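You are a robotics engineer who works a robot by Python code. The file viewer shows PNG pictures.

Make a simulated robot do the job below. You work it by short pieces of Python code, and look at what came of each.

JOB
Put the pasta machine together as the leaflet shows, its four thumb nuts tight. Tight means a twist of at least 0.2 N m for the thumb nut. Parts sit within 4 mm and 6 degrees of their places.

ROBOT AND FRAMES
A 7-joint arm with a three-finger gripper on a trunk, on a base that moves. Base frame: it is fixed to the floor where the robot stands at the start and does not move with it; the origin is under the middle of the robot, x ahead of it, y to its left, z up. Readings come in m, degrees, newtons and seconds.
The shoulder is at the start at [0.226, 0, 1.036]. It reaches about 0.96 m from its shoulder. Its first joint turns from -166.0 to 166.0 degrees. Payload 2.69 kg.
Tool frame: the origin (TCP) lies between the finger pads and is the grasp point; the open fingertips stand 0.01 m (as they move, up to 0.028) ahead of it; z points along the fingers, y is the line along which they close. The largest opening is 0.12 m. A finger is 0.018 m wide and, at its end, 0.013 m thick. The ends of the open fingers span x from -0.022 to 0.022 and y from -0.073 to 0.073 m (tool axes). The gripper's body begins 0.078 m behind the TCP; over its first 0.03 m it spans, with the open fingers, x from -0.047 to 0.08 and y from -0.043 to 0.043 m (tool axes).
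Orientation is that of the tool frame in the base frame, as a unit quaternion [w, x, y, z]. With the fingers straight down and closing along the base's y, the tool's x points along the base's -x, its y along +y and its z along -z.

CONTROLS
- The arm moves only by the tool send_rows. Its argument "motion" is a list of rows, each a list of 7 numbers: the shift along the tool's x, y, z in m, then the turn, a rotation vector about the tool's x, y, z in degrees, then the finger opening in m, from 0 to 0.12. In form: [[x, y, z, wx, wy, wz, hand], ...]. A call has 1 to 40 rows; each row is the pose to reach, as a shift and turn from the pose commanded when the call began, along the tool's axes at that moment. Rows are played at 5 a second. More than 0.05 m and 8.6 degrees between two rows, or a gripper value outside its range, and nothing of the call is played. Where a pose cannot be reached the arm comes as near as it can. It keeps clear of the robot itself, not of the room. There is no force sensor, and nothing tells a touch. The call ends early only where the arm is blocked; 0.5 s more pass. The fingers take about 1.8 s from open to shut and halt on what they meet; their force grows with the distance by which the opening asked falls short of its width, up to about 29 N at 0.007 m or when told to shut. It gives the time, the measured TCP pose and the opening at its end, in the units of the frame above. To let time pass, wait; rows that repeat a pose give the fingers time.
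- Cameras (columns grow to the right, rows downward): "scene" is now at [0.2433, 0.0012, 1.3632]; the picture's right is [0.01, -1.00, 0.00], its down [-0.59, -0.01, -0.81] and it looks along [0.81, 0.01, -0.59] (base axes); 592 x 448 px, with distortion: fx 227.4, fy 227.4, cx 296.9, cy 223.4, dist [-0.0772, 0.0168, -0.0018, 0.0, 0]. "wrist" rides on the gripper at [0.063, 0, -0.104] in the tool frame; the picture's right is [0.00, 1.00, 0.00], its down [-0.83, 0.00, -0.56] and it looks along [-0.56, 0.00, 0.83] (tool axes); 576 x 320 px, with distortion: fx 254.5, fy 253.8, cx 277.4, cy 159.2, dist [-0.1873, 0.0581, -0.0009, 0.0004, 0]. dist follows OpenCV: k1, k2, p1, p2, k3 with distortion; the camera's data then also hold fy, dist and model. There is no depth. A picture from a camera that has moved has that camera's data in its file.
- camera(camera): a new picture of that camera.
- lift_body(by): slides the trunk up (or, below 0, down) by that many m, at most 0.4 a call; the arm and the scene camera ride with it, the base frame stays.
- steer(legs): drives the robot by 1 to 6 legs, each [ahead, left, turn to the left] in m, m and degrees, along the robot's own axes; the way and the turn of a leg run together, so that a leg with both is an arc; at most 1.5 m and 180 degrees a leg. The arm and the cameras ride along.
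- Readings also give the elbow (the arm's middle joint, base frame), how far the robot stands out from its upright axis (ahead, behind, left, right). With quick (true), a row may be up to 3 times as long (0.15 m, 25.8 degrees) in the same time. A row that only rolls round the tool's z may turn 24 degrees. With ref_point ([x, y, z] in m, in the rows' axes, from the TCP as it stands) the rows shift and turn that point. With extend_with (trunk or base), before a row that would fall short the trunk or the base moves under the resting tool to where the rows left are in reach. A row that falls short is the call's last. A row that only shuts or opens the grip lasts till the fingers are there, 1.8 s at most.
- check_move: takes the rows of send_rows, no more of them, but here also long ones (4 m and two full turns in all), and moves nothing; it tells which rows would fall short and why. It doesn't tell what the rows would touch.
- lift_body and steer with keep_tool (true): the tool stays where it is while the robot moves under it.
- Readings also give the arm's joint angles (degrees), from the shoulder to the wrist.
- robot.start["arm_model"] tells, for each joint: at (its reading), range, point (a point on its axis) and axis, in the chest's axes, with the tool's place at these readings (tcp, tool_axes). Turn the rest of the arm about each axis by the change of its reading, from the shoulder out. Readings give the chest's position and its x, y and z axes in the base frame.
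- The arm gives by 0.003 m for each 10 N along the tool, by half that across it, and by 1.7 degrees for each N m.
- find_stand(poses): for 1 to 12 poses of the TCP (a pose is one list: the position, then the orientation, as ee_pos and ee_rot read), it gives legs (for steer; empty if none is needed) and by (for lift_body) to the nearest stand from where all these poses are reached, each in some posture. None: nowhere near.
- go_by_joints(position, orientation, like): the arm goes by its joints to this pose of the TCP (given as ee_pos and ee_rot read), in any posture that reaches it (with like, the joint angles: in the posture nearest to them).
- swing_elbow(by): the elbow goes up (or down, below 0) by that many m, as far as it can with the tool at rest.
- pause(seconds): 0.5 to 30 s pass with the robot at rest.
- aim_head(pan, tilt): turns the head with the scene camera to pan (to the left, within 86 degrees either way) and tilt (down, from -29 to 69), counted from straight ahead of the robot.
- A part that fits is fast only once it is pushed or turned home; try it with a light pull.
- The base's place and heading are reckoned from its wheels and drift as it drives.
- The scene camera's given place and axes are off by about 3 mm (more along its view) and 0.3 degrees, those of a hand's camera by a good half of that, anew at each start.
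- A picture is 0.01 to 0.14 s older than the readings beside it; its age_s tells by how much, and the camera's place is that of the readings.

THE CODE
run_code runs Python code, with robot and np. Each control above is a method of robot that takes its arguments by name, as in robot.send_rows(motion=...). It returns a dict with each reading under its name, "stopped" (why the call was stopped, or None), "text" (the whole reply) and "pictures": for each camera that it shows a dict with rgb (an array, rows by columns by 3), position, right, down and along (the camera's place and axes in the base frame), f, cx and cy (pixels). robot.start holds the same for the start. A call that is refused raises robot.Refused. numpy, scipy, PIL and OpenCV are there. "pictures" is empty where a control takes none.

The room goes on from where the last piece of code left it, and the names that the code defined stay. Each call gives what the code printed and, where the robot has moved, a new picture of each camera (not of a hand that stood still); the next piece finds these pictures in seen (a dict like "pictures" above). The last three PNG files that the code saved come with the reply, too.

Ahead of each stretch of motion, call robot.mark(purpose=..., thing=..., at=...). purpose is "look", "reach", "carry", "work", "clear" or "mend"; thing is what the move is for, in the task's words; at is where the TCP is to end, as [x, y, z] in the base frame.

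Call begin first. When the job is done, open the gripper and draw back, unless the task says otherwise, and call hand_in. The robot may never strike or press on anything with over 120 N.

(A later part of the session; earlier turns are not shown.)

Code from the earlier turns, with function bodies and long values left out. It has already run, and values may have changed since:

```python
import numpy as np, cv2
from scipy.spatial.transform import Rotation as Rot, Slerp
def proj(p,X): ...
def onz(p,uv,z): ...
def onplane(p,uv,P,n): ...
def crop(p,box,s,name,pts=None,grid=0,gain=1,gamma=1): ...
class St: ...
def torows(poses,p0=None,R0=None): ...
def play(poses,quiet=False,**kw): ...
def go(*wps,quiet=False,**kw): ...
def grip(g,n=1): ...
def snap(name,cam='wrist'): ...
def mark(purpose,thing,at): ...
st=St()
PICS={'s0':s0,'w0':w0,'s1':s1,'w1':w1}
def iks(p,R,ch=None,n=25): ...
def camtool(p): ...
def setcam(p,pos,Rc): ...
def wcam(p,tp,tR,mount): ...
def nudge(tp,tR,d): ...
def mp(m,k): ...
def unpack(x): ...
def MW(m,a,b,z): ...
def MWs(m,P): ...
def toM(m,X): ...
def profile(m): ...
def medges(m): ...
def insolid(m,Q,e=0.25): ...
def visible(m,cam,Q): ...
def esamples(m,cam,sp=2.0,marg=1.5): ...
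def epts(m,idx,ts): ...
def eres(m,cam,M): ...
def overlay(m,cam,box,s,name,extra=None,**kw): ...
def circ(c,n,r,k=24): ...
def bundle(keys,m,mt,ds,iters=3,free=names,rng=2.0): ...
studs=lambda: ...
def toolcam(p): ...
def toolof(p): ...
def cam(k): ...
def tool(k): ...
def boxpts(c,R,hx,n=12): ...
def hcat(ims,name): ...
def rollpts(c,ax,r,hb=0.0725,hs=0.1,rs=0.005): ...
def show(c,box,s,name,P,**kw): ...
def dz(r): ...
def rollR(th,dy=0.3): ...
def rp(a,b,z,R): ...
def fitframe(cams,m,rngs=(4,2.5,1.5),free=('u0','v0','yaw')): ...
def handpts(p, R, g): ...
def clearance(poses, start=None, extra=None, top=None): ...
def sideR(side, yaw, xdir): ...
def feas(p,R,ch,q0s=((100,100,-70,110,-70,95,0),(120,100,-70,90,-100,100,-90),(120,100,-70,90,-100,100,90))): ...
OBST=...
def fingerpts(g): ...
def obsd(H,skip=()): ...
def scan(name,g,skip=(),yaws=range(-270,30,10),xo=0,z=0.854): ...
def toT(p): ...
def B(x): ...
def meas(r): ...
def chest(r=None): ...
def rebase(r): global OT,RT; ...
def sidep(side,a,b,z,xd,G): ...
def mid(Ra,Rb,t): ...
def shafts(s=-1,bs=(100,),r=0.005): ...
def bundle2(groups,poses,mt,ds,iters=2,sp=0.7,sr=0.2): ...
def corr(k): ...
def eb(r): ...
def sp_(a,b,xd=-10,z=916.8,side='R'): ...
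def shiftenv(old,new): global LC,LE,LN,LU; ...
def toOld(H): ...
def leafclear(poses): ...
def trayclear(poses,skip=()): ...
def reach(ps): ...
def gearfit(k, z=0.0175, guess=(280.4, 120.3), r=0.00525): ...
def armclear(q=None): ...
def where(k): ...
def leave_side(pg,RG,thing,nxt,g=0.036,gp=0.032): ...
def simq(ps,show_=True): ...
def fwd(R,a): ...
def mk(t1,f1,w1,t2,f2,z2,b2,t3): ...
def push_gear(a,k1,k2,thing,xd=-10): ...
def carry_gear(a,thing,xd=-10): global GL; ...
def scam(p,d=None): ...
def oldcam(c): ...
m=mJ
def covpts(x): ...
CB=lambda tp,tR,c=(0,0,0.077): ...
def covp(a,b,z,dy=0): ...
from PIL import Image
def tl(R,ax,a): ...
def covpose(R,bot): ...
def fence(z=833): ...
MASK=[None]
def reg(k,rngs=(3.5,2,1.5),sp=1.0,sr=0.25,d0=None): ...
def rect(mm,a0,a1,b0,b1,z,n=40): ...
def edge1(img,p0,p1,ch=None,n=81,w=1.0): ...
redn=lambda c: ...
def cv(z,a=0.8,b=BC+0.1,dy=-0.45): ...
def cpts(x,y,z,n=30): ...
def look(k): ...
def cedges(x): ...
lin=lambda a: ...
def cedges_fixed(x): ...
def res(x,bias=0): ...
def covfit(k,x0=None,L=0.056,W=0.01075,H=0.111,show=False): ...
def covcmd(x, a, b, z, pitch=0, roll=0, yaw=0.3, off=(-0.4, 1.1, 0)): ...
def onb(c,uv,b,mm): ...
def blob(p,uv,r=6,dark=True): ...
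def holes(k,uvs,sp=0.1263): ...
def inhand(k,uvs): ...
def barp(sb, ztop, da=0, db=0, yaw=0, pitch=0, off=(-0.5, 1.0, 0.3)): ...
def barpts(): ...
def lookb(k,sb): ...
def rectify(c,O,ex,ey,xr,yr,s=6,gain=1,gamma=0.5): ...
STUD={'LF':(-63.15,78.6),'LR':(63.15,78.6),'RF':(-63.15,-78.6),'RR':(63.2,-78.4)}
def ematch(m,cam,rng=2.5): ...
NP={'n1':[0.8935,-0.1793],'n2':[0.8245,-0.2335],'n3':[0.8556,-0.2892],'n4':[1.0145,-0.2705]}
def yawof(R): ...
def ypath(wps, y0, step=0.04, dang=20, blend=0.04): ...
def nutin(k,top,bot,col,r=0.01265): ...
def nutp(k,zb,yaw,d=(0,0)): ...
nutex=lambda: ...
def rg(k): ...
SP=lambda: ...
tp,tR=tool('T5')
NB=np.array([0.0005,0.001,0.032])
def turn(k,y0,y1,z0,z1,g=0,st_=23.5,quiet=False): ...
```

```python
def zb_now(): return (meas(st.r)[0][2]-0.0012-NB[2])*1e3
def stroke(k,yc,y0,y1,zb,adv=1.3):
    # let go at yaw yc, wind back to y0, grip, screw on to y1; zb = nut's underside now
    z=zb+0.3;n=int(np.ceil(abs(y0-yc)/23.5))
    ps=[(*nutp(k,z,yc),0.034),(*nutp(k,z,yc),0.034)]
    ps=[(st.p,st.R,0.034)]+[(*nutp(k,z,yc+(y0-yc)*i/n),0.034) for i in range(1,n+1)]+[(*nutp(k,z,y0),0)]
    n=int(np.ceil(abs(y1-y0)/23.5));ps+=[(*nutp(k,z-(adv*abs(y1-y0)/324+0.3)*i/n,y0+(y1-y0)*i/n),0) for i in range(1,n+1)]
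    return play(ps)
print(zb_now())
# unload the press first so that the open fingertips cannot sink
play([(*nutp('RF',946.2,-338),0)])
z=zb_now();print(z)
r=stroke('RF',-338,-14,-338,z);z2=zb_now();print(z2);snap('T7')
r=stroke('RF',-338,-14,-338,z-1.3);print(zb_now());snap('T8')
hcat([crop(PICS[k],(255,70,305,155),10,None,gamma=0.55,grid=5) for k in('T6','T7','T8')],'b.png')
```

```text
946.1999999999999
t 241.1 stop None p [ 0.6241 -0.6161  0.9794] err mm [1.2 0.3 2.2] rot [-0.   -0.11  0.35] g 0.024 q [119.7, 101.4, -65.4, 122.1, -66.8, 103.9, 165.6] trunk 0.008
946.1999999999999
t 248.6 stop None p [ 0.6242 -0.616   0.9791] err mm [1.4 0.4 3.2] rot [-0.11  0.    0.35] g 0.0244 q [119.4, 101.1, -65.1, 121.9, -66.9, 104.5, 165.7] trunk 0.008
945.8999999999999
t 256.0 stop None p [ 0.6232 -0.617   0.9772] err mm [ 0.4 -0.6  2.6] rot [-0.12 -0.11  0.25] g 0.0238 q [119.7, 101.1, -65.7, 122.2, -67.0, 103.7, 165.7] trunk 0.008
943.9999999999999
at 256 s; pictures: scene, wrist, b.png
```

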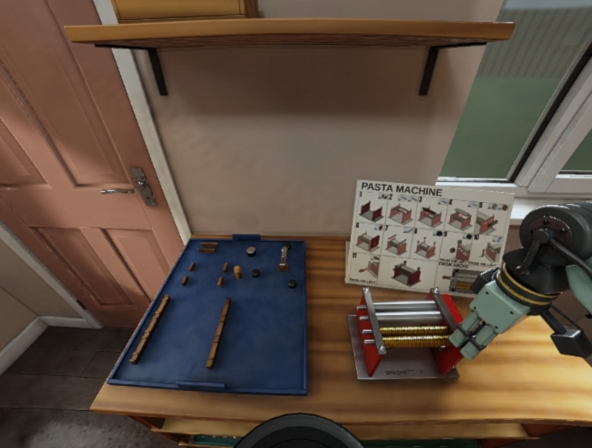

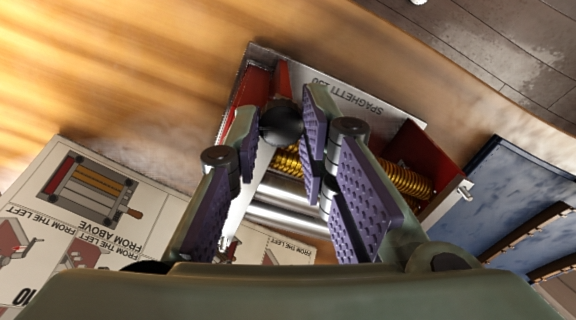

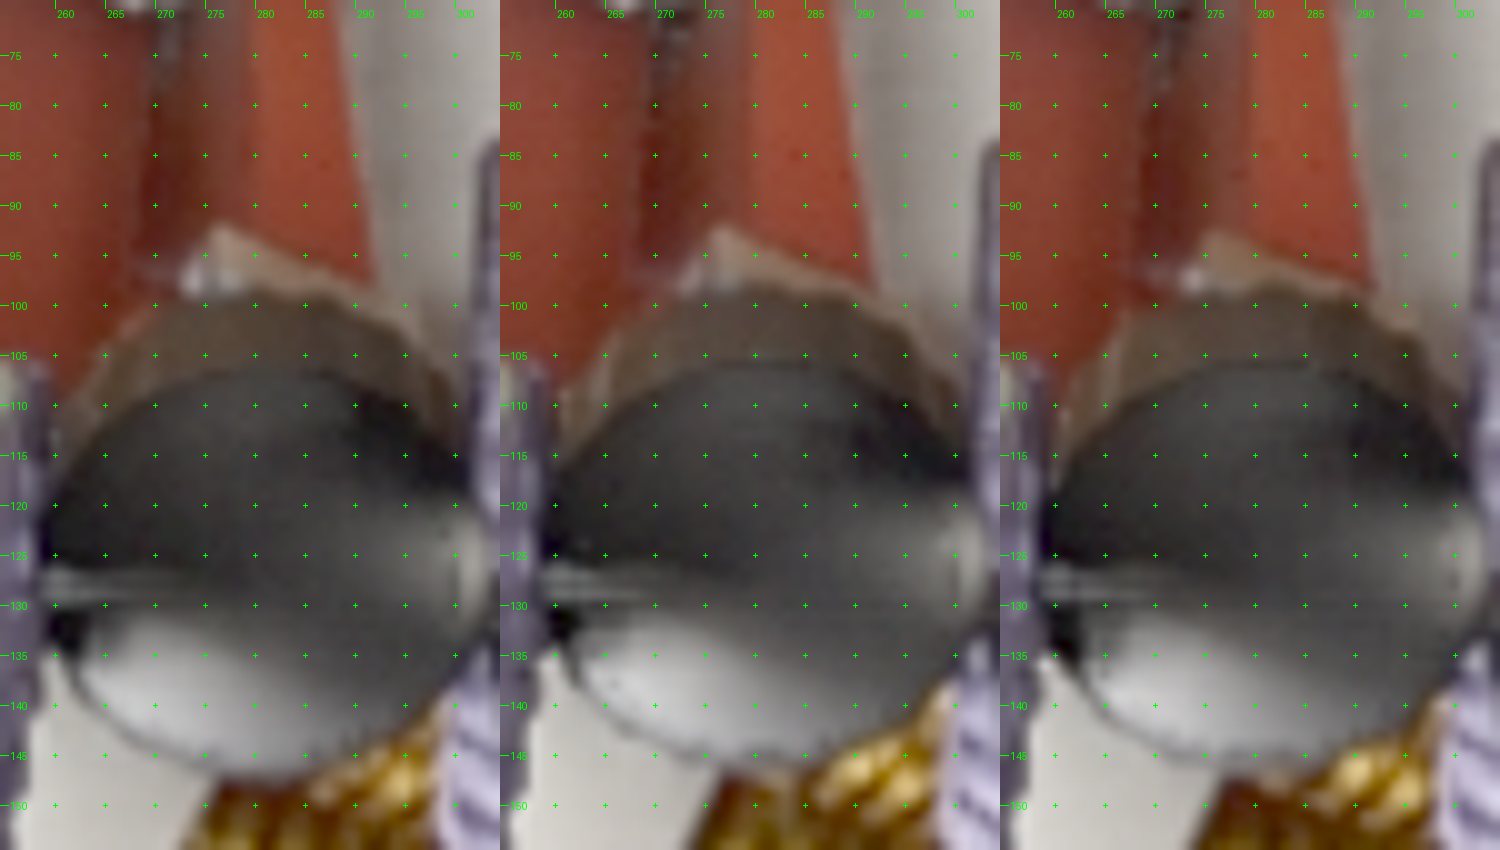

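```python
r=stroke('RF',-338,-14,-338,943.4);print(zb_now());snap('T9')
hcat([crop(PICS[k],(255,70,305,155),10,None,gamma=0.55,grid=5) for k in('T7','T8','T9')],'b.png')
```

```text
t 263.5 stop None p [ 0.6237 -0.617   0.9769] err mm [ 0.8 -0.6  3.8] rot [-0.11  0.12 -0.01] g 0.0242 q [119.1, 100.4, -65.0, 122.1, -67.4, 105.1, 166.4] trunk 0.008
943.6999999999998
at 263 s; pictures: scene, wrist, b.png
```

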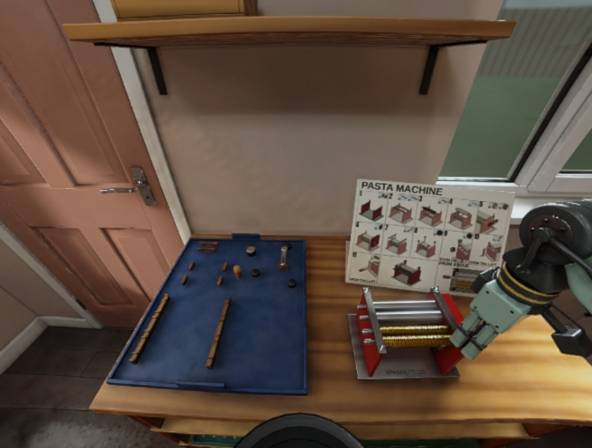

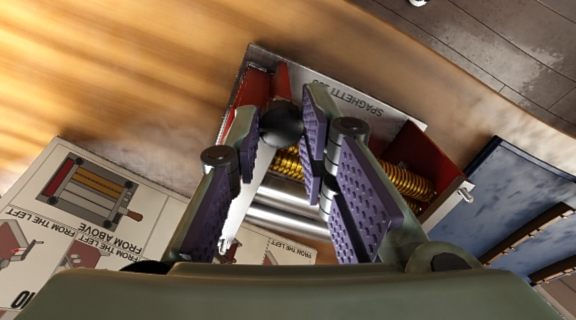

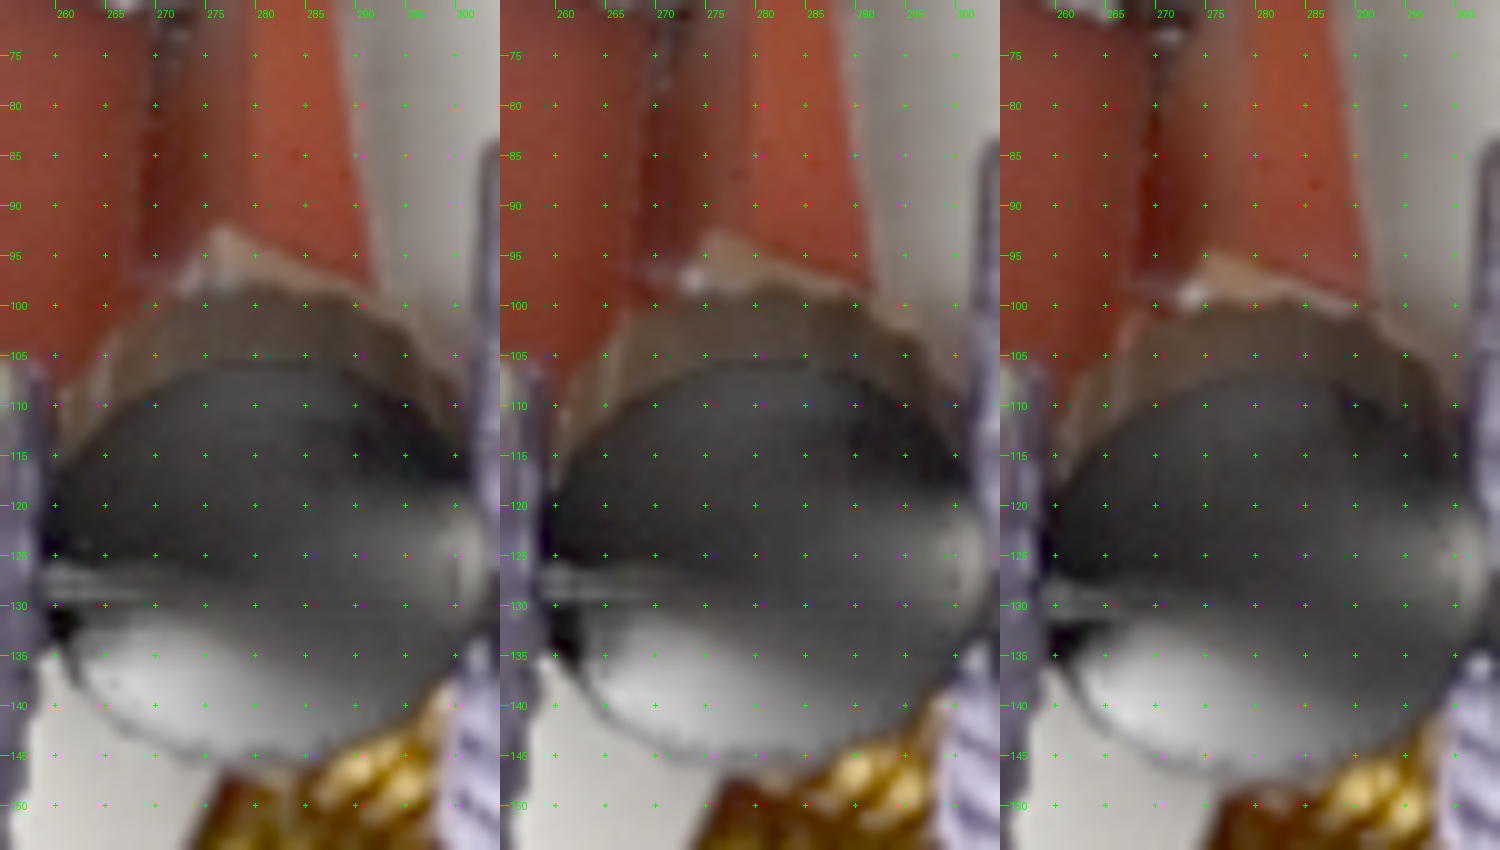

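```python
MASK[0]=lambda uv,c:(((uv[:,0]<277)|((uv[:,1]>90)&(uv[:,0]<385)))&(c['cam']=='wrist'))|((uv[:,0]>440)&(uv[:,1]<362)&(c['cam']=='scene'))
snap('s26','scene');fitframe([scam(PICS['s26'])],m);fitframe([scam(PICS['s25'])],m)
print(PICS['s26']['position'],PICS['s25']['position'],PICS['s26']['along'],PICS['s25']['along'])
def nutz(k,key):
    c=cam(k);I=c['rgb'];S=MW(m,*STUD[key],945);tp,tR=tool(k)
    uv=proj(c,S)[0];col=uv[0]
    far=np.mean([edge1(I,(col+d,142),(col+d,152)) for d in(-2,0,2)],0);near=np.mean([edge1(I,(col+d,102.5),(col+d,111)) for d in(-2,0,2)],0)
    ex=tR[:,0]
    return far[1],near[1],onplane(c,far,S-ex*0.0125,ex)[2]*1e3,onplane(c,near,S+ex*0.0125,ex)[2]*1e3
for k in('T6','T7','T8','T9'):
    rg(k);print(np.round(nutz(k,'RF'),2),toM(m,tool(k)[0]).round(1))
overlay(m,cam('T9'),(220,30,490,260),5,'a.png',extra=SP(),gamma=0.6)
print(st.r['text'])
```

```text
frame {'u0': 685.08, 'v0': -537.29, 'yaw': -0.47} [(96, 0.15)]
frame {'u0': 685.56, 'v0': -537.16, 'yaw': -0.12} [(98, 0.16)]
[ 0.4381 -0.3106  1.3539] [ 0.4384 -0.3102  1.3546] [ 0.807   0.0124 -0.5905] [ 0.8068  0.0123 -0.5907]
reg T6 [ 0.87  0.27  3.7  -0.07 -0.06 -0.12] 53 mad 0.08 ee-cmd [1.2 0.2 4.9]
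[146.62 106.64 960.09 962.25] [-61.8 -79.3 978.2]
reg T7 [ 0.39  0.27  1.87 -0.14 -0.01  0.09] 50 mad 0.08 ee-cmd [1.4 0.4 3.2]
[144.42 105.44 956.36 958.98] [-62.3 -79.3 977.7]
reg T8 [ 0.46  0.27  1.56 -0.03 -0.15 -0.12] 54 mad 0.13 ee-cmd [ 0.4 -0.6  2.6]
[148.04 105.37 959.08 957.65] [-62.2 -79.3 976.1]
reg T9 [ 0.18  0.15  2.45 -0.04  0.03 -0.04] 47 mad 0.13 ee-cmd [ 0.8 -0.6  3.8]
[147.62 106.54 957.32 957.69] [-62.5 -79.4 975.5]
time: 263.5
ee_pos: [0.837, -0.2735, 0.9769]
ee_rot: [-0.001, -0.387, 0.922, -0.001]
gripper_width: 0.0242
joint angles: [119.1, 100.4, -65.0, 122.1, -67.4, 105.1, 166.4]
elbow: [0.5285, -0.427, 1.1048]
joints allow a turn about the tool's z of: [0.0, -340.0]
trunk travel left (down, up): [-0.606, 0.008]
robot x, y, heading: [0.3227, -0.1647, 23.8]
stands out: [0.478, 0.306, 0.306, 0.395]
chest position: [0.4364, -0.1158, 1.0264]
chest axes: [[0.9159, 0.4014, 0.0001], [-0.4014, 0.9159, 0.0003], [0.0, -0.0003, 1.0]]
head pan, tilt: [0.8, 36.2]
at 263 s; pictures: a.png
```

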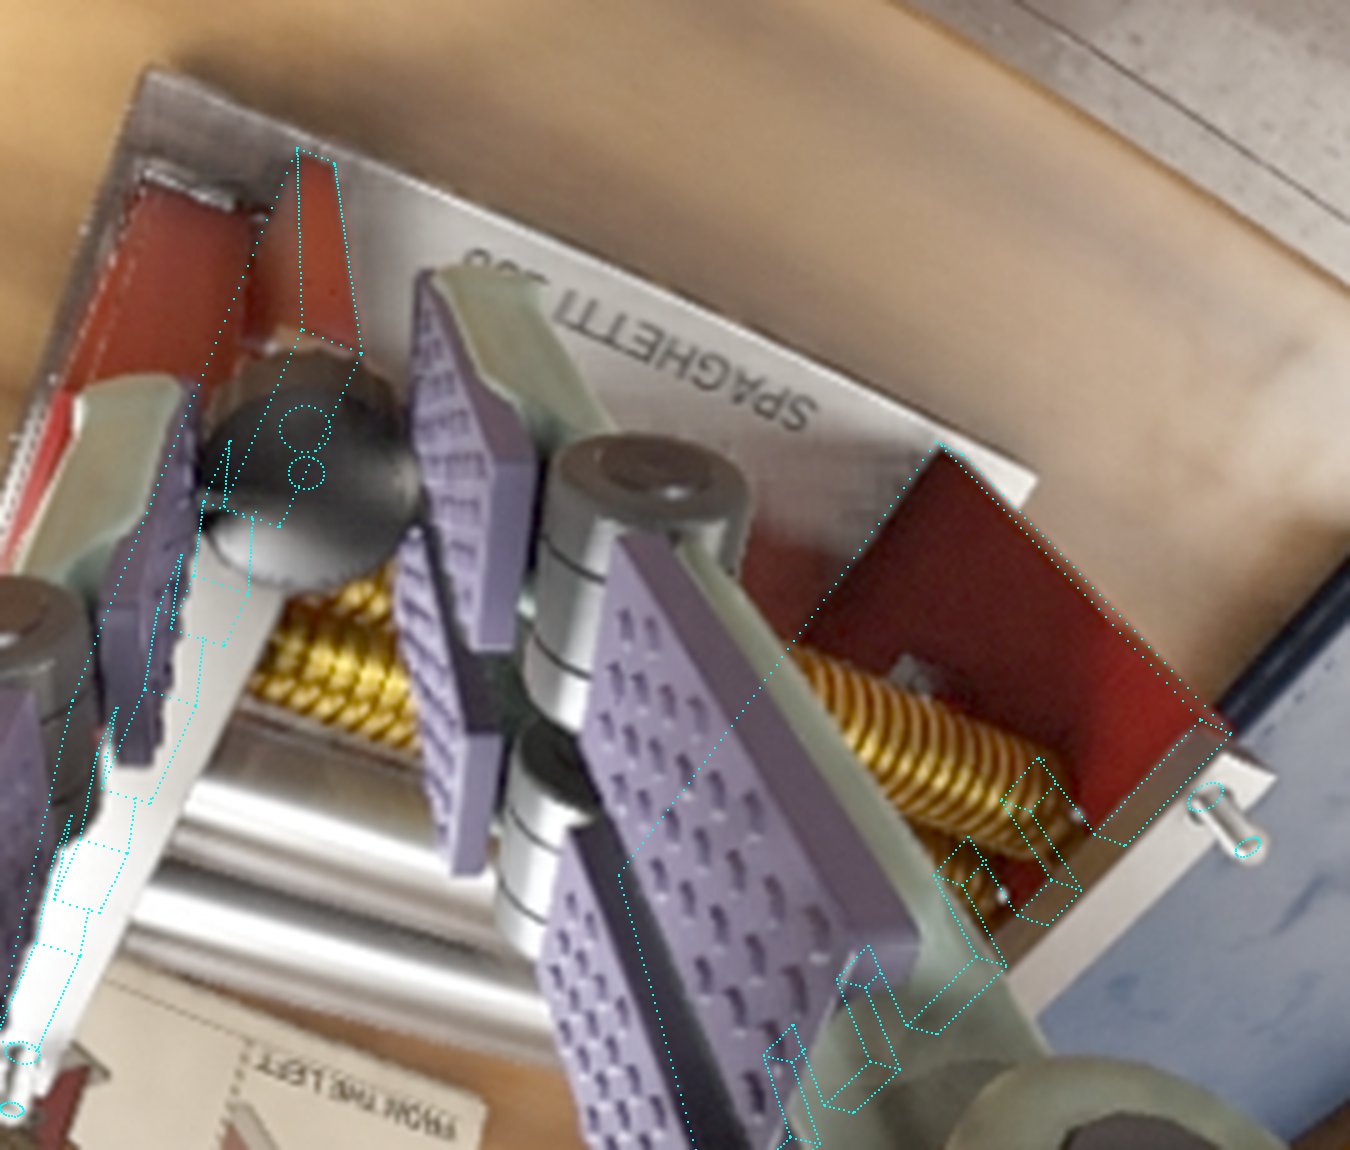

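```python
r=stroke('RF',-338,-14,-104,942.3);print(zb_now());snap('U0')
r=turn('RF',-104,-110,942.0,942.0);snap('U1')
def knurl(ks,name='b.png'):
    im=Image.new('RGB',(1100,360*len(ks)))
    for i,k in enumerate(ks): im.paste(crop(PICS[k],(255,94,305,112),20,None,gamma=0.6,grid=5),(0,360*i))
    im.save(name)
knurl(['U0','U1'])
```

```text
t 269.1 stop None p [ 0.6235 -0.6152  0.9747] err mm [2.6 0.7 1.8] rot [-0.   -0.26  0.02] g 0.0236 q [119.5, 99.1, -65.2, 123.0, -68.3, 104.9, -67.4] trunk 0.008
941.4999999999999
t 269.6 stop None p [ 0.6235 -0.6151  0.9747] err mm [2.6 0.7 1.7] rot [-0.01 -0.26  0.02] g 0.0236 q [119.1, 98.9, -64.5, 122.7, -68.2, 105.6, -61.2] trunk 0.008
at 270 s; pictures: scene, wrist, b.png
```

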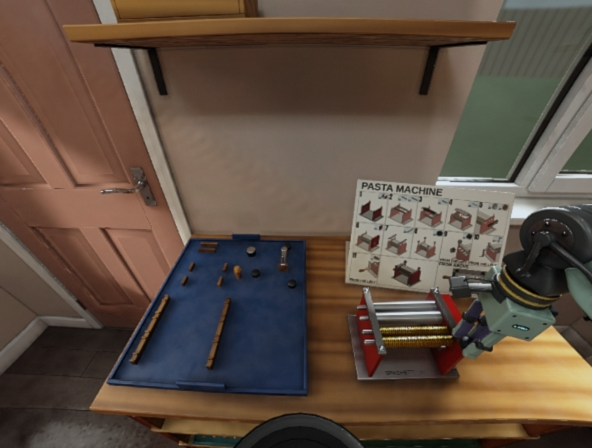

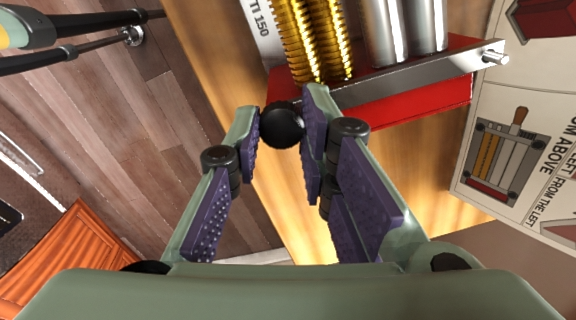

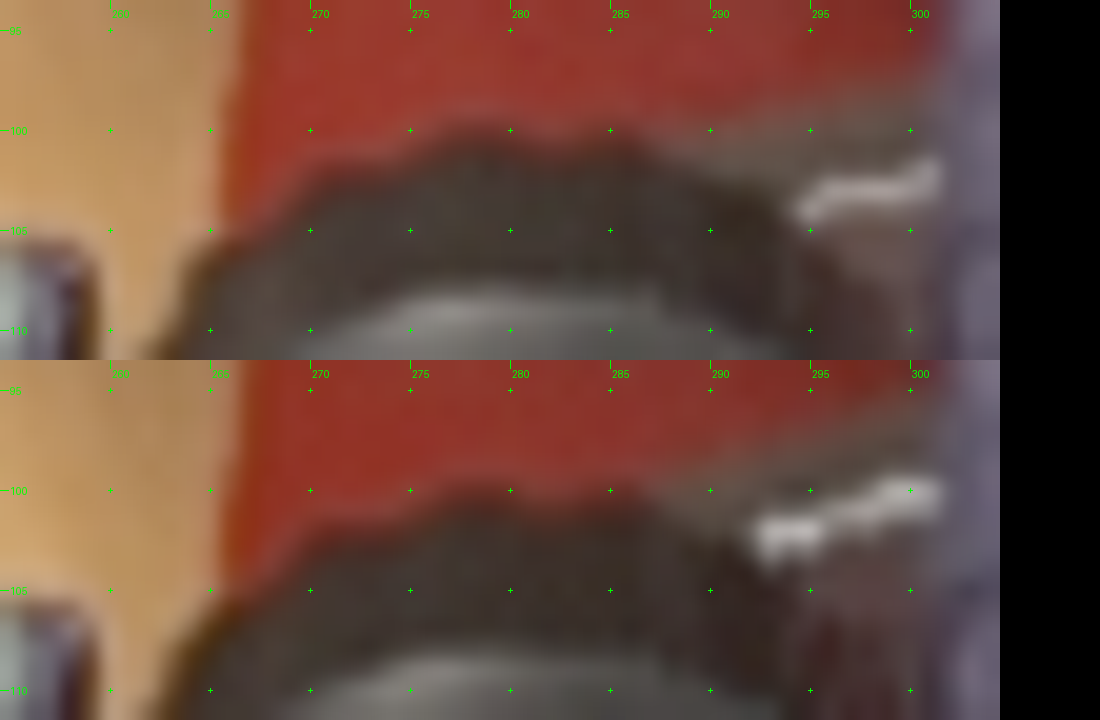

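```python
def rotz(r): return np.degrees(Rot.from_matrix(meas(r)[1]@st.R.T).as_rotvec())[2]
r=turn('RF',-110,-224,941.9,941.5);snap('U2');ks=['U1','U2']
if rotz(r)<0.75: r=turn('RF',-224,-334,941.5,941.1);snap('U3');ks.append('U3')
knurl(ks)
```

```text
t 270.9 stop None p [ 0.6227 -0.6167  0.9754] err mm [ 0.4 -2.1  2.9] rot [-0.29 -0.22  0.75] g 0.0236 q [119.6, 100.4, -65.5, 122.7, -67.6, 104.0, 51.6] trunk 0.008
at 271 s; pictures: scene, wrist, b.png
```

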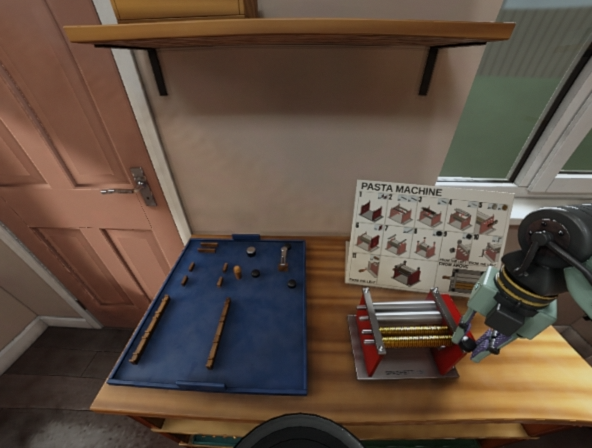

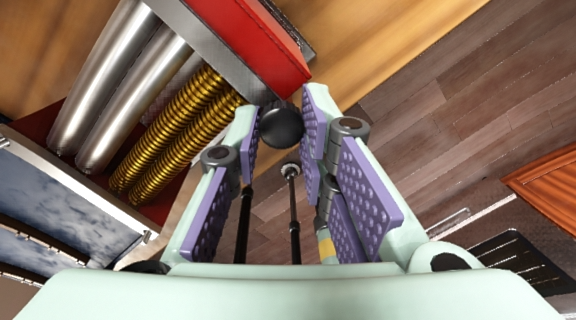

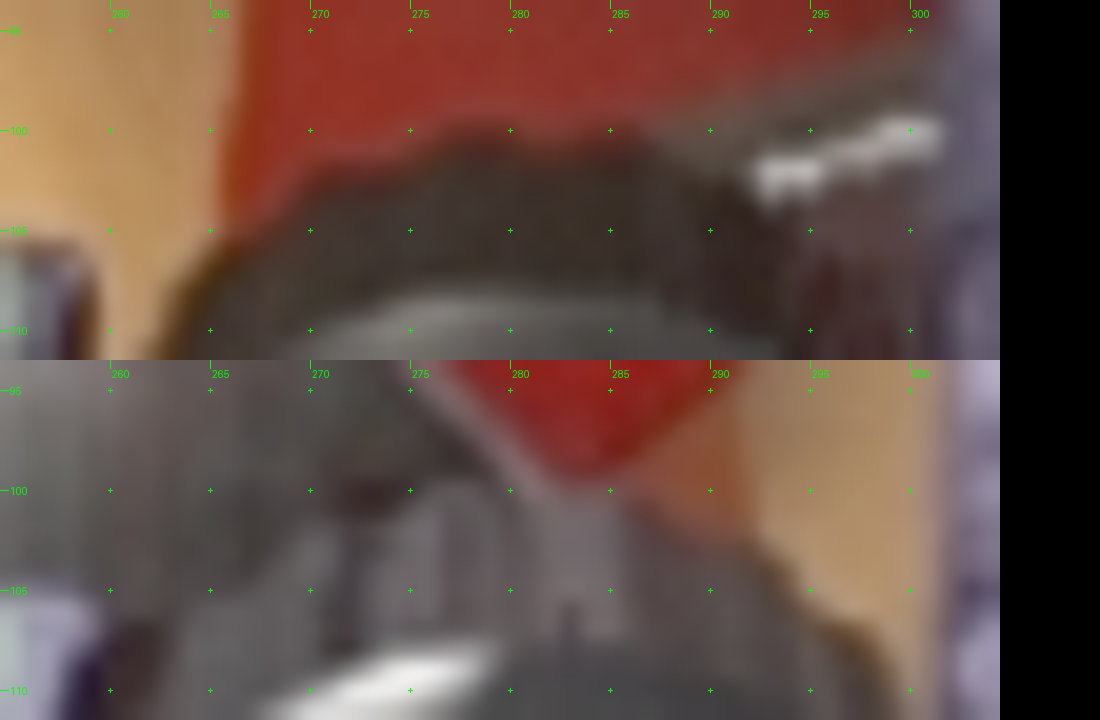

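```python
r=turn('RF',-224,-231,941.5,941.5);snap('U3');knurl(['U2','U3'])
```

```text
t 271.5 stop None p [ 0.6228 -0.6167  0.9754] err mm [ 0.4 -2.1  2.9] rot [-0.3  -0.2   0.49] g 0.0236 q [119.3, 99.7, -65.2, 122.8, -68.1, 104.7, 59.1] trunk 0.008
at 271 s; pictures: scene, wrist, b.png
```

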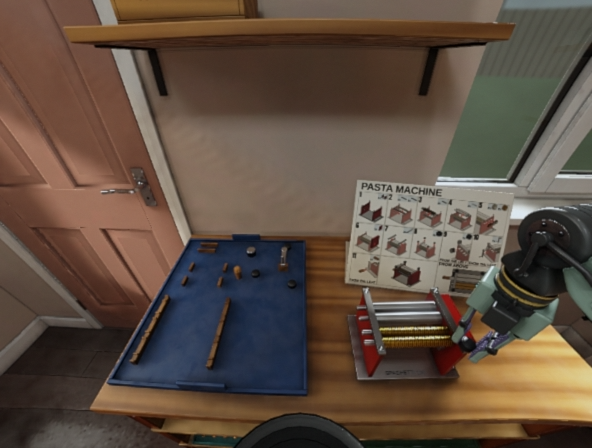

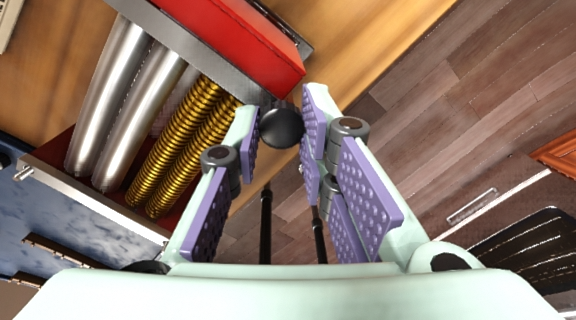

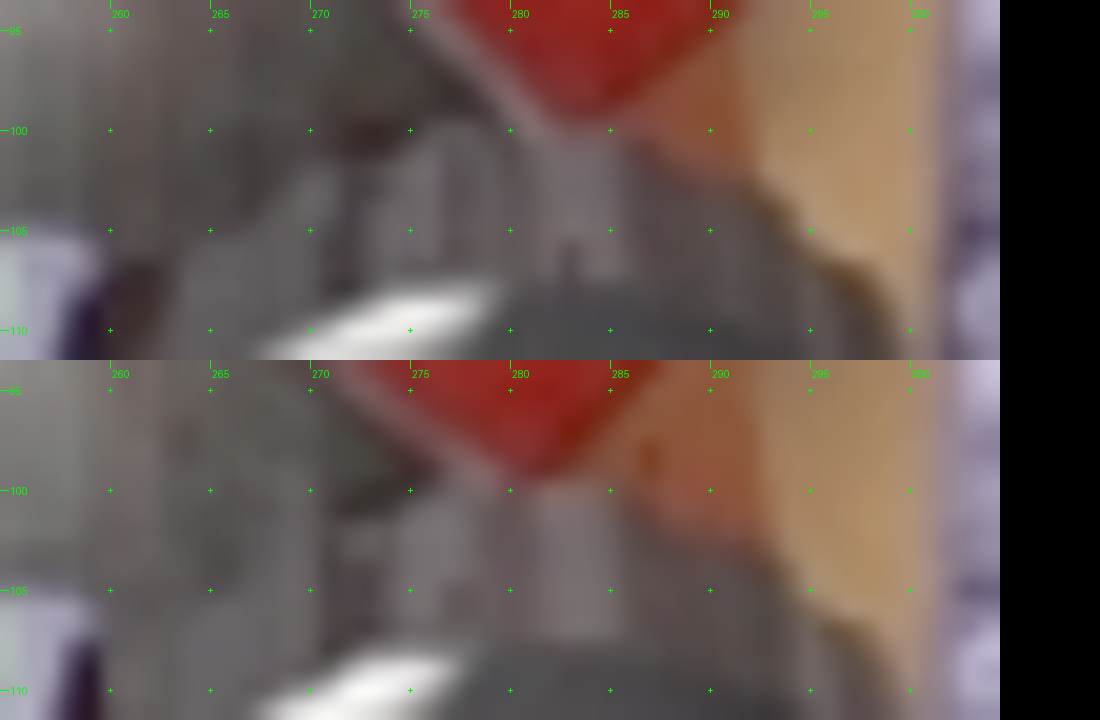

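```python
r=turn('RF',-231,-329,941.5,941.2);snap('U4');r=turn('RF',-329,-336,941.2,941.2);snap('U5');knurl(['U3','U4','U5'])
```

```text
t 272.9 stop None p [ 0.623  -0.6168  0.9749] err mm [ 0.1 -0.6  2.7] rot [0.11 0.12 0.38] g 0.0244 q [119.7, 101.1, -65.5, 122.1, -66.9, 104.0, 156.3] trunk 0.008
t 273.4 stop None p [ 0.6237 -0.617   0.9745] err mm [ 0.8 -0.6  2.3] rot [-0.23  0.23  0.35] g 0.0238 q [119.3, 100.7, -65.3, 122.3, -67.3, 104.6, 163.9] trunk 0.008
at 273 s; pictures: scene, wrist, b.png
```

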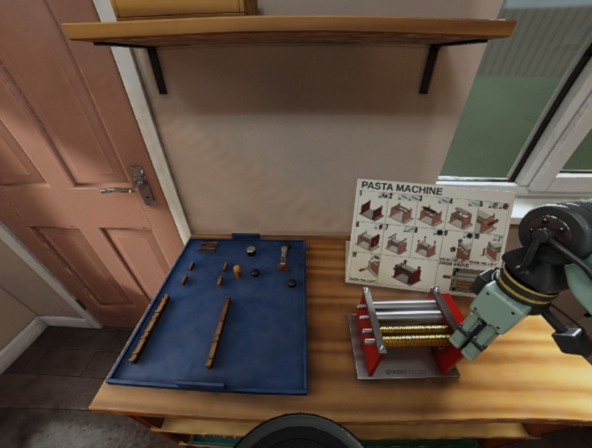

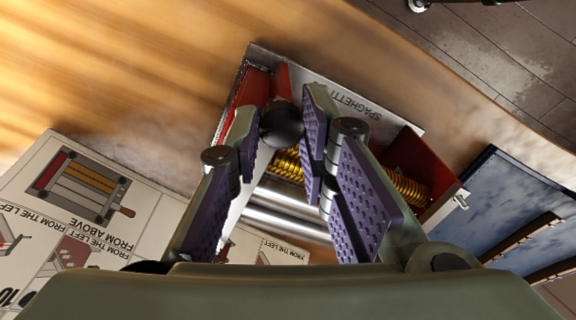

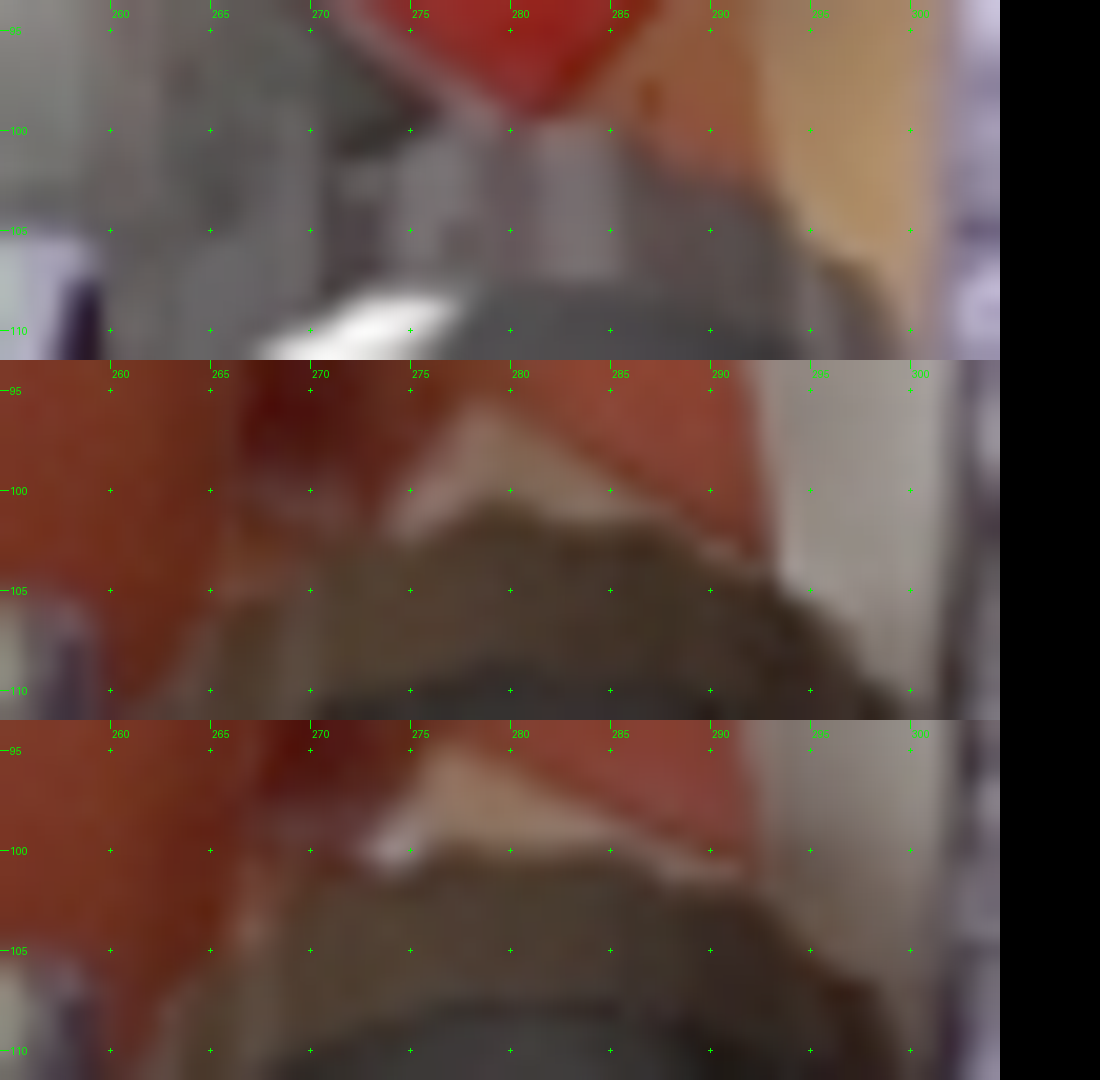

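```python
r=stroke('RF',-336,-296,-299,941.0,adv=0);out=[(-299,rotz(r),r['gripper_width'])];snap('U6')
for y in np.arange(-302,-324,-3):
    r=play([(*nutp('RF',941.0,y),0)],quiet=True);out.append((y,round(rotz(r),2),r['gripper_width'],((meas(r)[0]-st.p)*1e3).round(1)))
    if y in(-305,-311): snap('U7' if y==-305 else 'U8')
for o in out: print(o)
knurl(['U6','U7','U8'])
```

```text
t 275.7 stop None p [ 0.6233 -0.6162  0.9742] err mm [ 0.2 -0.5  2.2] rot [0.18 0.18 0.83] g 0.0245 q [119.4, 100.5, -66.1, 122.5, -67.5, 103.9, 126.4] trunk 0.008
(-299, np.float64(0.8310303423095022), 0.0245)
(np.int64(-302), np.float64(0.59), 0.0245, array([-0. , -0.9,  2.2]))
(np.int64(-305), np.float64(0.9), 0.0245, array([ 1.1, -1. ,  1.5]))
(np.int64(-308), np.float64(0.8), 0.0245, array([ 1.2, -0.7,  1.5]))
(np.int64(-311), np.float64(0.87), 0.0242, array([ 1.2, -0.7,  1.5]))
(np.int64(-314), np.float64(0.82), 0.0242, array([ 1. , -0.9,  1.5]))
(np.int64(-317), np.float64(1.18), 0.0242, array([ 1. , -0.8,  1.5]))
(np.int64(-320), np.float64(1.13), 0.0242, array([ 1. , -0.8,  1.5]))
(np.int64(-323), np.float64(0.95), 0.0242, array([ 0.8, -0.8,  1.6]))
at 279 s; pictures: scene, wrist, b.png
```

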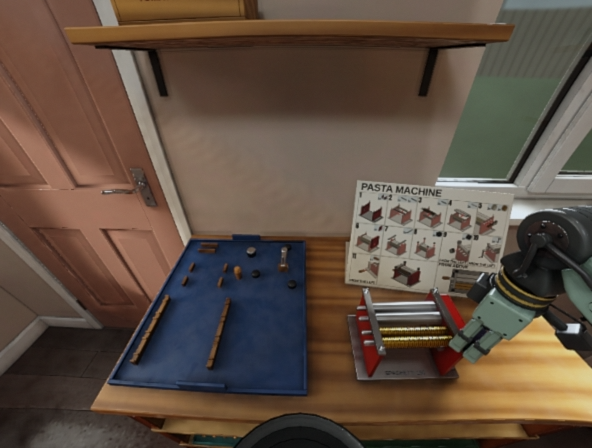

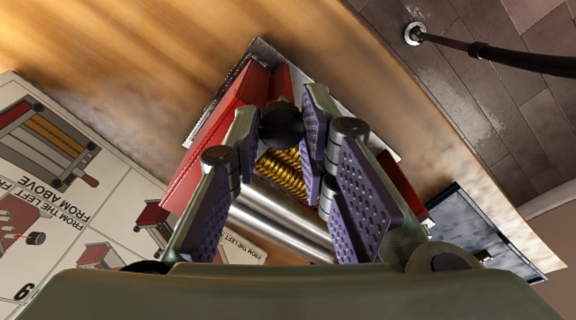

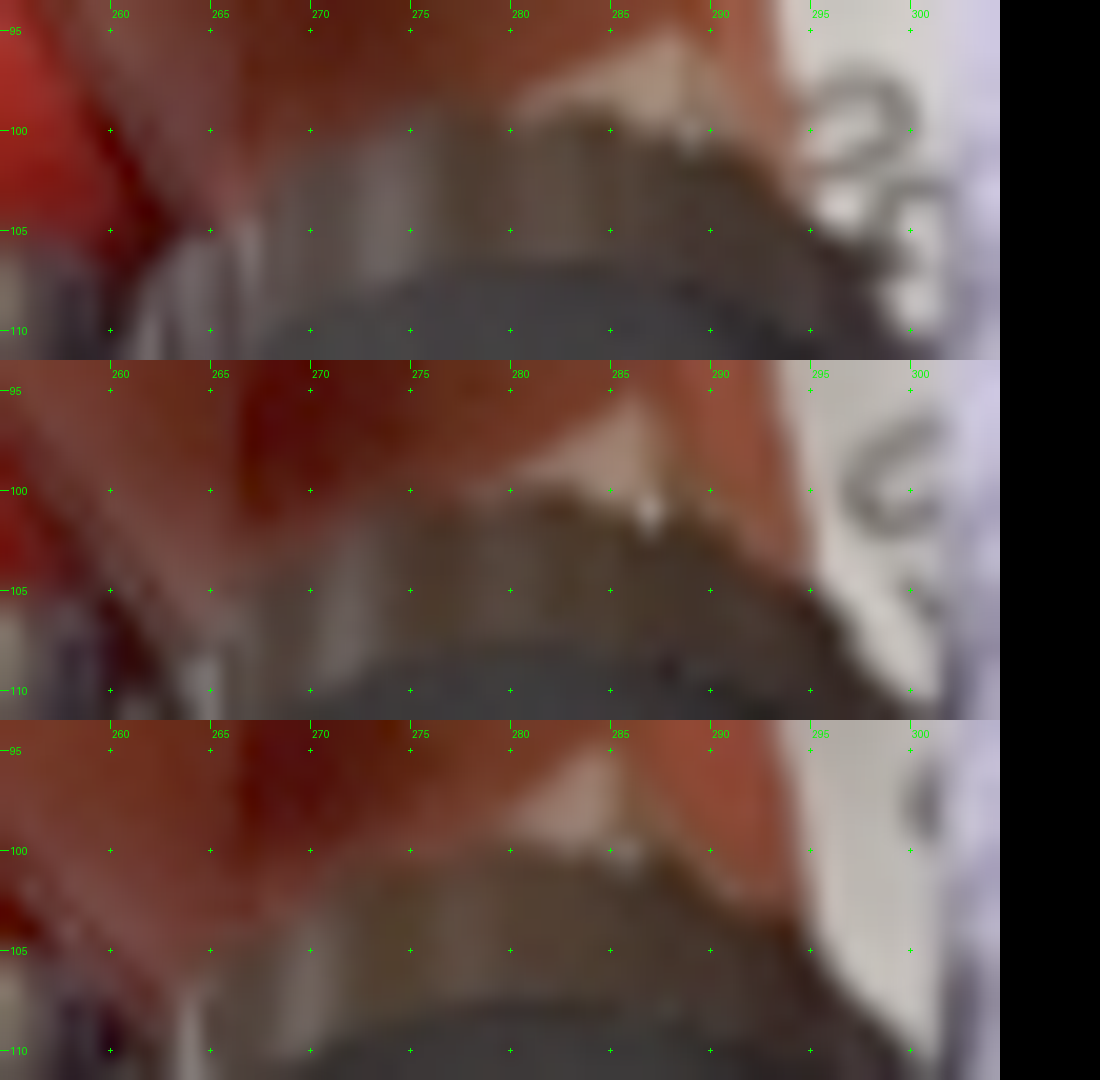

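```python
mark('clear','thumb nut',st.p+[0,0,0.04])
p0=st.p.copy();n=np.r_[NP['n3'],0]
play([(p0,st.R,0.036)],quiet=True)
ps=ypath([(p0+[0,0,0.04],-315,0.038,0.025),((0.70,-0.48,1.02),-235,0.038),((0.79,-0.35,0.99),-140,0.038),(n+[0,0,0.925],-95,0.038),(n+[0,0,0.885],-90,0.037,0.025)],-323,dang=20,blend=0.03)
if clearance(ps[2:],top=957)>10 and leafclear(ps)>20 and trayclear(ps)>10 and reach(ps):
    mark('reach','thumb nut',n+[0,0,0.857]);play(ps,quick=True);snap('T10');crop(PICS['T10'],(220,50,350,170),8,'a.png',grid=10,gamma=0.6)
```

```text
clearance to plates/studs 4.6 mm at row 0
at 280 s; pictures: scene, wrist
```

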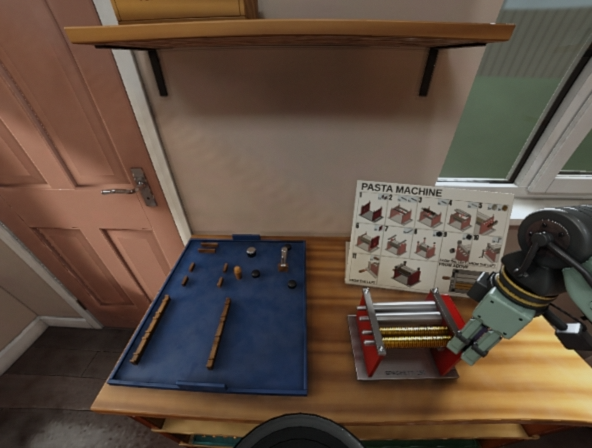

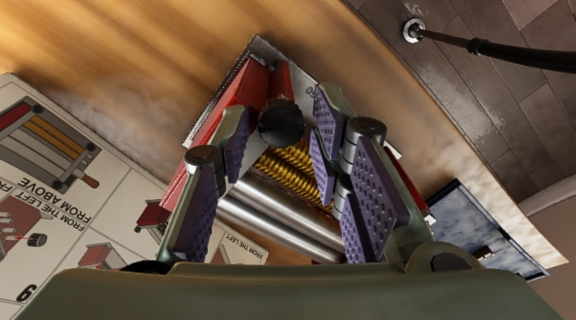

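```python
for p,R,g in ps[:4]: print((p-p0).round(3),round(yawof(R)))
if clearance(ps[3:],start=ps[2],top=957)>10 and leafclear(ps)>20 and trayclear(ps)>10 and reach(ps):
    mark('reach','thumb nut',n+[0,0,0.857]);play(ps,quick=True);snap('T10');crop(PICS['T10'],(220,50,350,170),8,'a.png',grid=10,gamma=0.6)
```

```text
[0.    0.    0.014] 40
[0.003 0.005 0.037] 46
[0.02  0.035 0.042] 66
[0.039 0.068 0.044] 85
clearance to plates/studs 19.7 mm at row 5
leaflet clearance 127 mm
tray clearance 18.8 mm n3
16 would fall short: row 11 (row 11: the arm would meet the robot's body; short by 0.018 m and 195.0 degrees; another posture of the arm reaches the last pose; with extend_with the robot looks for a place from which the rows are in reach)
at 280 s; pictures: scene, wrist
```

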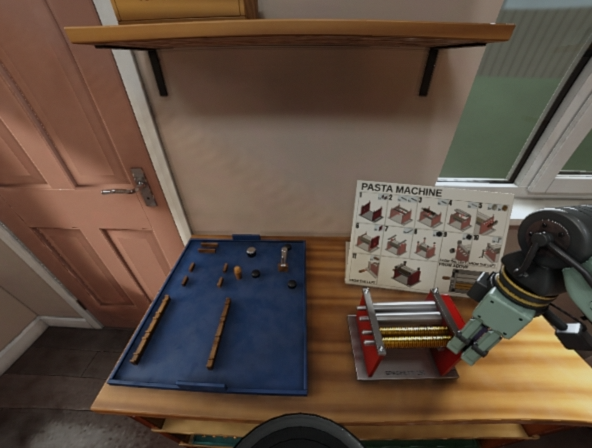

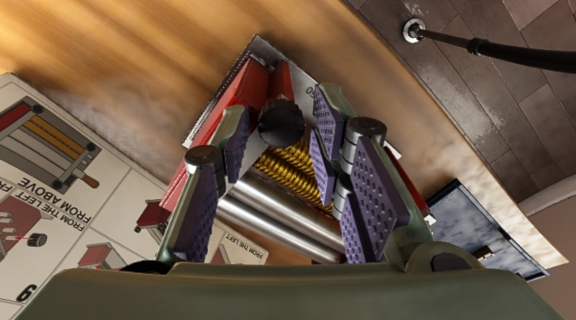

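```python
def unwrap(rows):
    prev=np.zeros(3);out=[]
    for r_ in rows:
        v=np.array(r_[3:6]);a=np.linalg.norm(v)
        if a>1e-6: v=min((v*(a+360*k)/a for k in(-2,-1,0,1)),key=lambda w:np.linalg.norm(w-prev))
        prev=v;out.append(r_[:3]+[float(x) for x in v]+r_[6:])
    return out
def reach(ps):
    if len(ps)>40: ps=[ps[i] for i in np.linspace(0,len(ps)-1,40).round().astype(int)]
    t=robot.check_move(motion=unwrap(torows(ps)))['text'];print(len(ps),t);return 'short' not in t
if reach(ps):
    mark('reach','thumb nut',n+[0,0,0.857]);play(ps,quick=True);snap('T10');crop(PICS['T10'],(220,50,350,170),8,'a.png',grid=10,gamma=0.6)
```

```text
16 every row is in reach
t 283.9 stop None p [ 0.8557 -0.2874  0.8873] err mm [0.1 1.8 2.3] rot [-0.19 -0.13  0.28] g 0.037 q [55.5, 98.5, -80.9, 115.3, -78.6, 94.5, -29.1] trunk 0.008
at 284 s; pictures: scene, wrist, a.png
```

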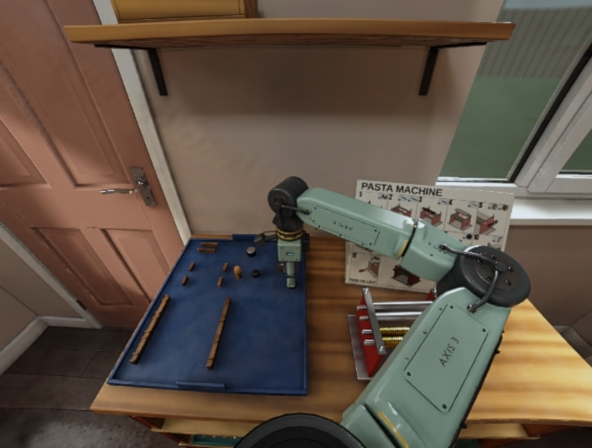

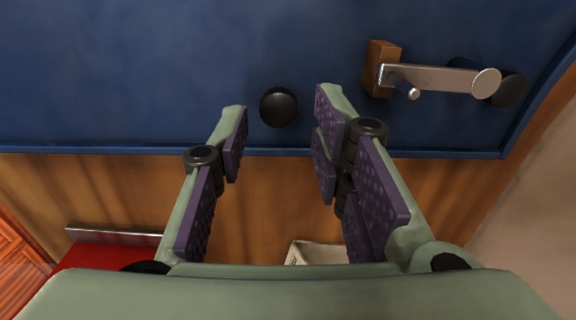

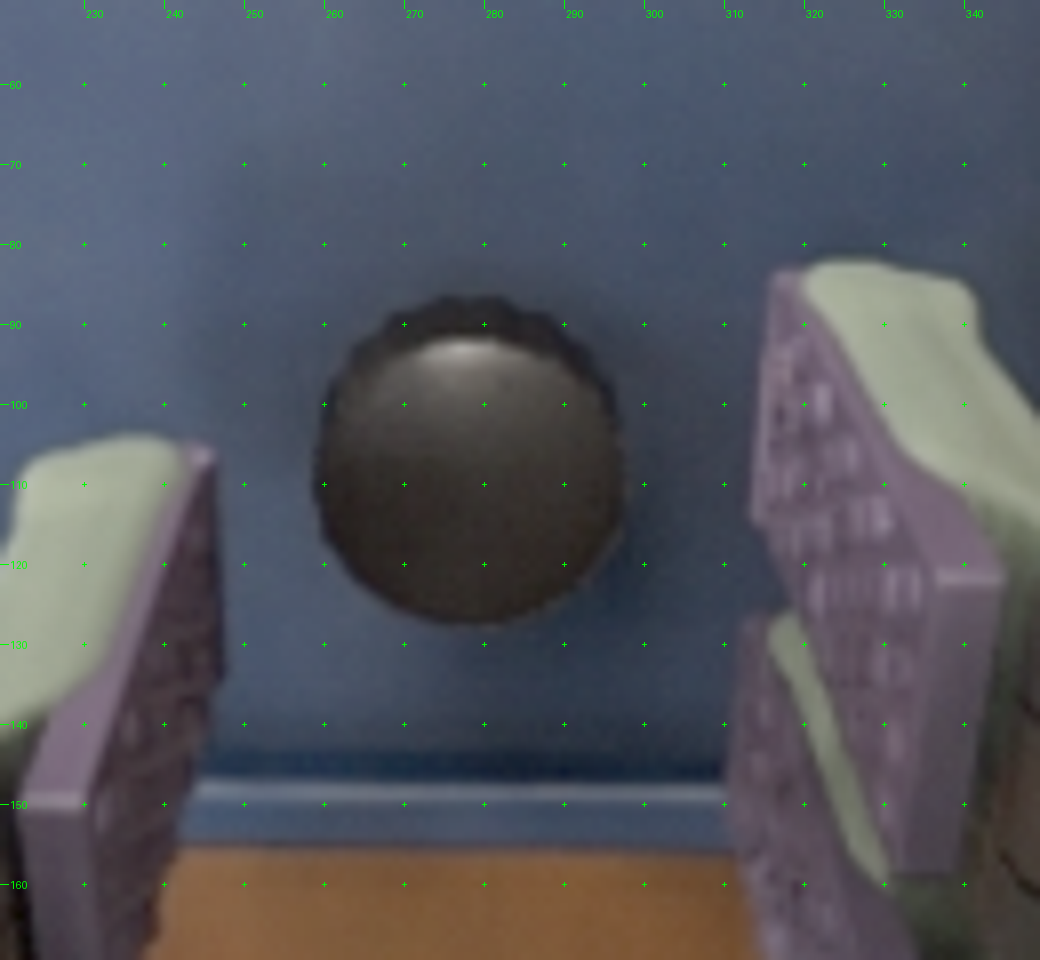

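```python
def nutc(k,top,bot,col):
    c=cam(k);e=(PICS[k]['tcp']-PICS[k]['cmd'][0])[2]-0.0014;z=0.8372-e
    return (onz(c,(col,top),z)+onz(c,(col,bot),z))/2
cen=nutc('T10',91.8,127.8,278.2);print(cen,onz(cam('T10'),(278,148.3),0.834))
Rn=st.R.copy();pg=np.r_[cen[:2],0.857]-Rn@[0.0003,0.001,0]
go((pg,Rn,0.036,0.015));r=grip(0);snap('T11');OBST.pop('n3')
OFFS=np.array([0.5,0.4,1.0])*1e-3
pE,RE=nutp('RR',992,-12)
ps=ypath([(st.p+[0,0,0.05],-88,0),((0.82,-0.38,0.99),-60,0),((0.765,-0.55,1.025),-22,0),(pE,-12,0)],-90,dang=7.8)
if clearance(ps,extra=nutex(),top=957)>10 and leafclear(ps)>20 and trayclear(ps[1:])>5 and reach(ps+[(*nutp('RR',941,y),0) for y in(-12,-100,-200,-300,-338)]):
    mark('carry','thumb nut',nutp('RR',948,-12)[0]);play(ps);snap('T12')
    hcat([crop(PICS[k],(255,70,305,155),10,None,gamma=0.55,grid=5) for k in('T2','T11','T12')],'a.png')
```

```text
[ 0.8553 -0.2916  0.8363] [ 0.8553 -0.3219  0.834 ]
t 285.1 stop None p [ 0.853  -0.2902  0.86  ] err mm [-1.2  1.7  3. ] rot [-0.19 -0.13  0.28] g 0.0359 q [56.1, 96.6, -83.9, 116.7, -81.5, 92.5, -28.9] trunk 0.008
t 286.1 stop None p [ 0.8531 -0.2901  0.8599] err mm [-1.2  1.8  2.9] rot [-0.19 -0.13  0.28] g 0.0246 q [56.1, 96.6, -83.9, 116.7, -81.5, 92.5, -28.9] trunk 0.008
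clearance to plates/studs 26.1 mm at row 7
leaflet clearance 110 mm
tray clearance 51.0 mm rimR
18 every row is in reach
t 289.2 stop None p [ 0.7498 -0.6185  1.0265] err mm [ 1.3 -0.8  3.5] rot [0.   0.   0.39] g 0.0246 q [97.7, 106.6, -67.8, 102.7, -68.1, 106.9, -156.7] trunk 0.008
at 289 s; pictures: scene, wrist, a.png
```

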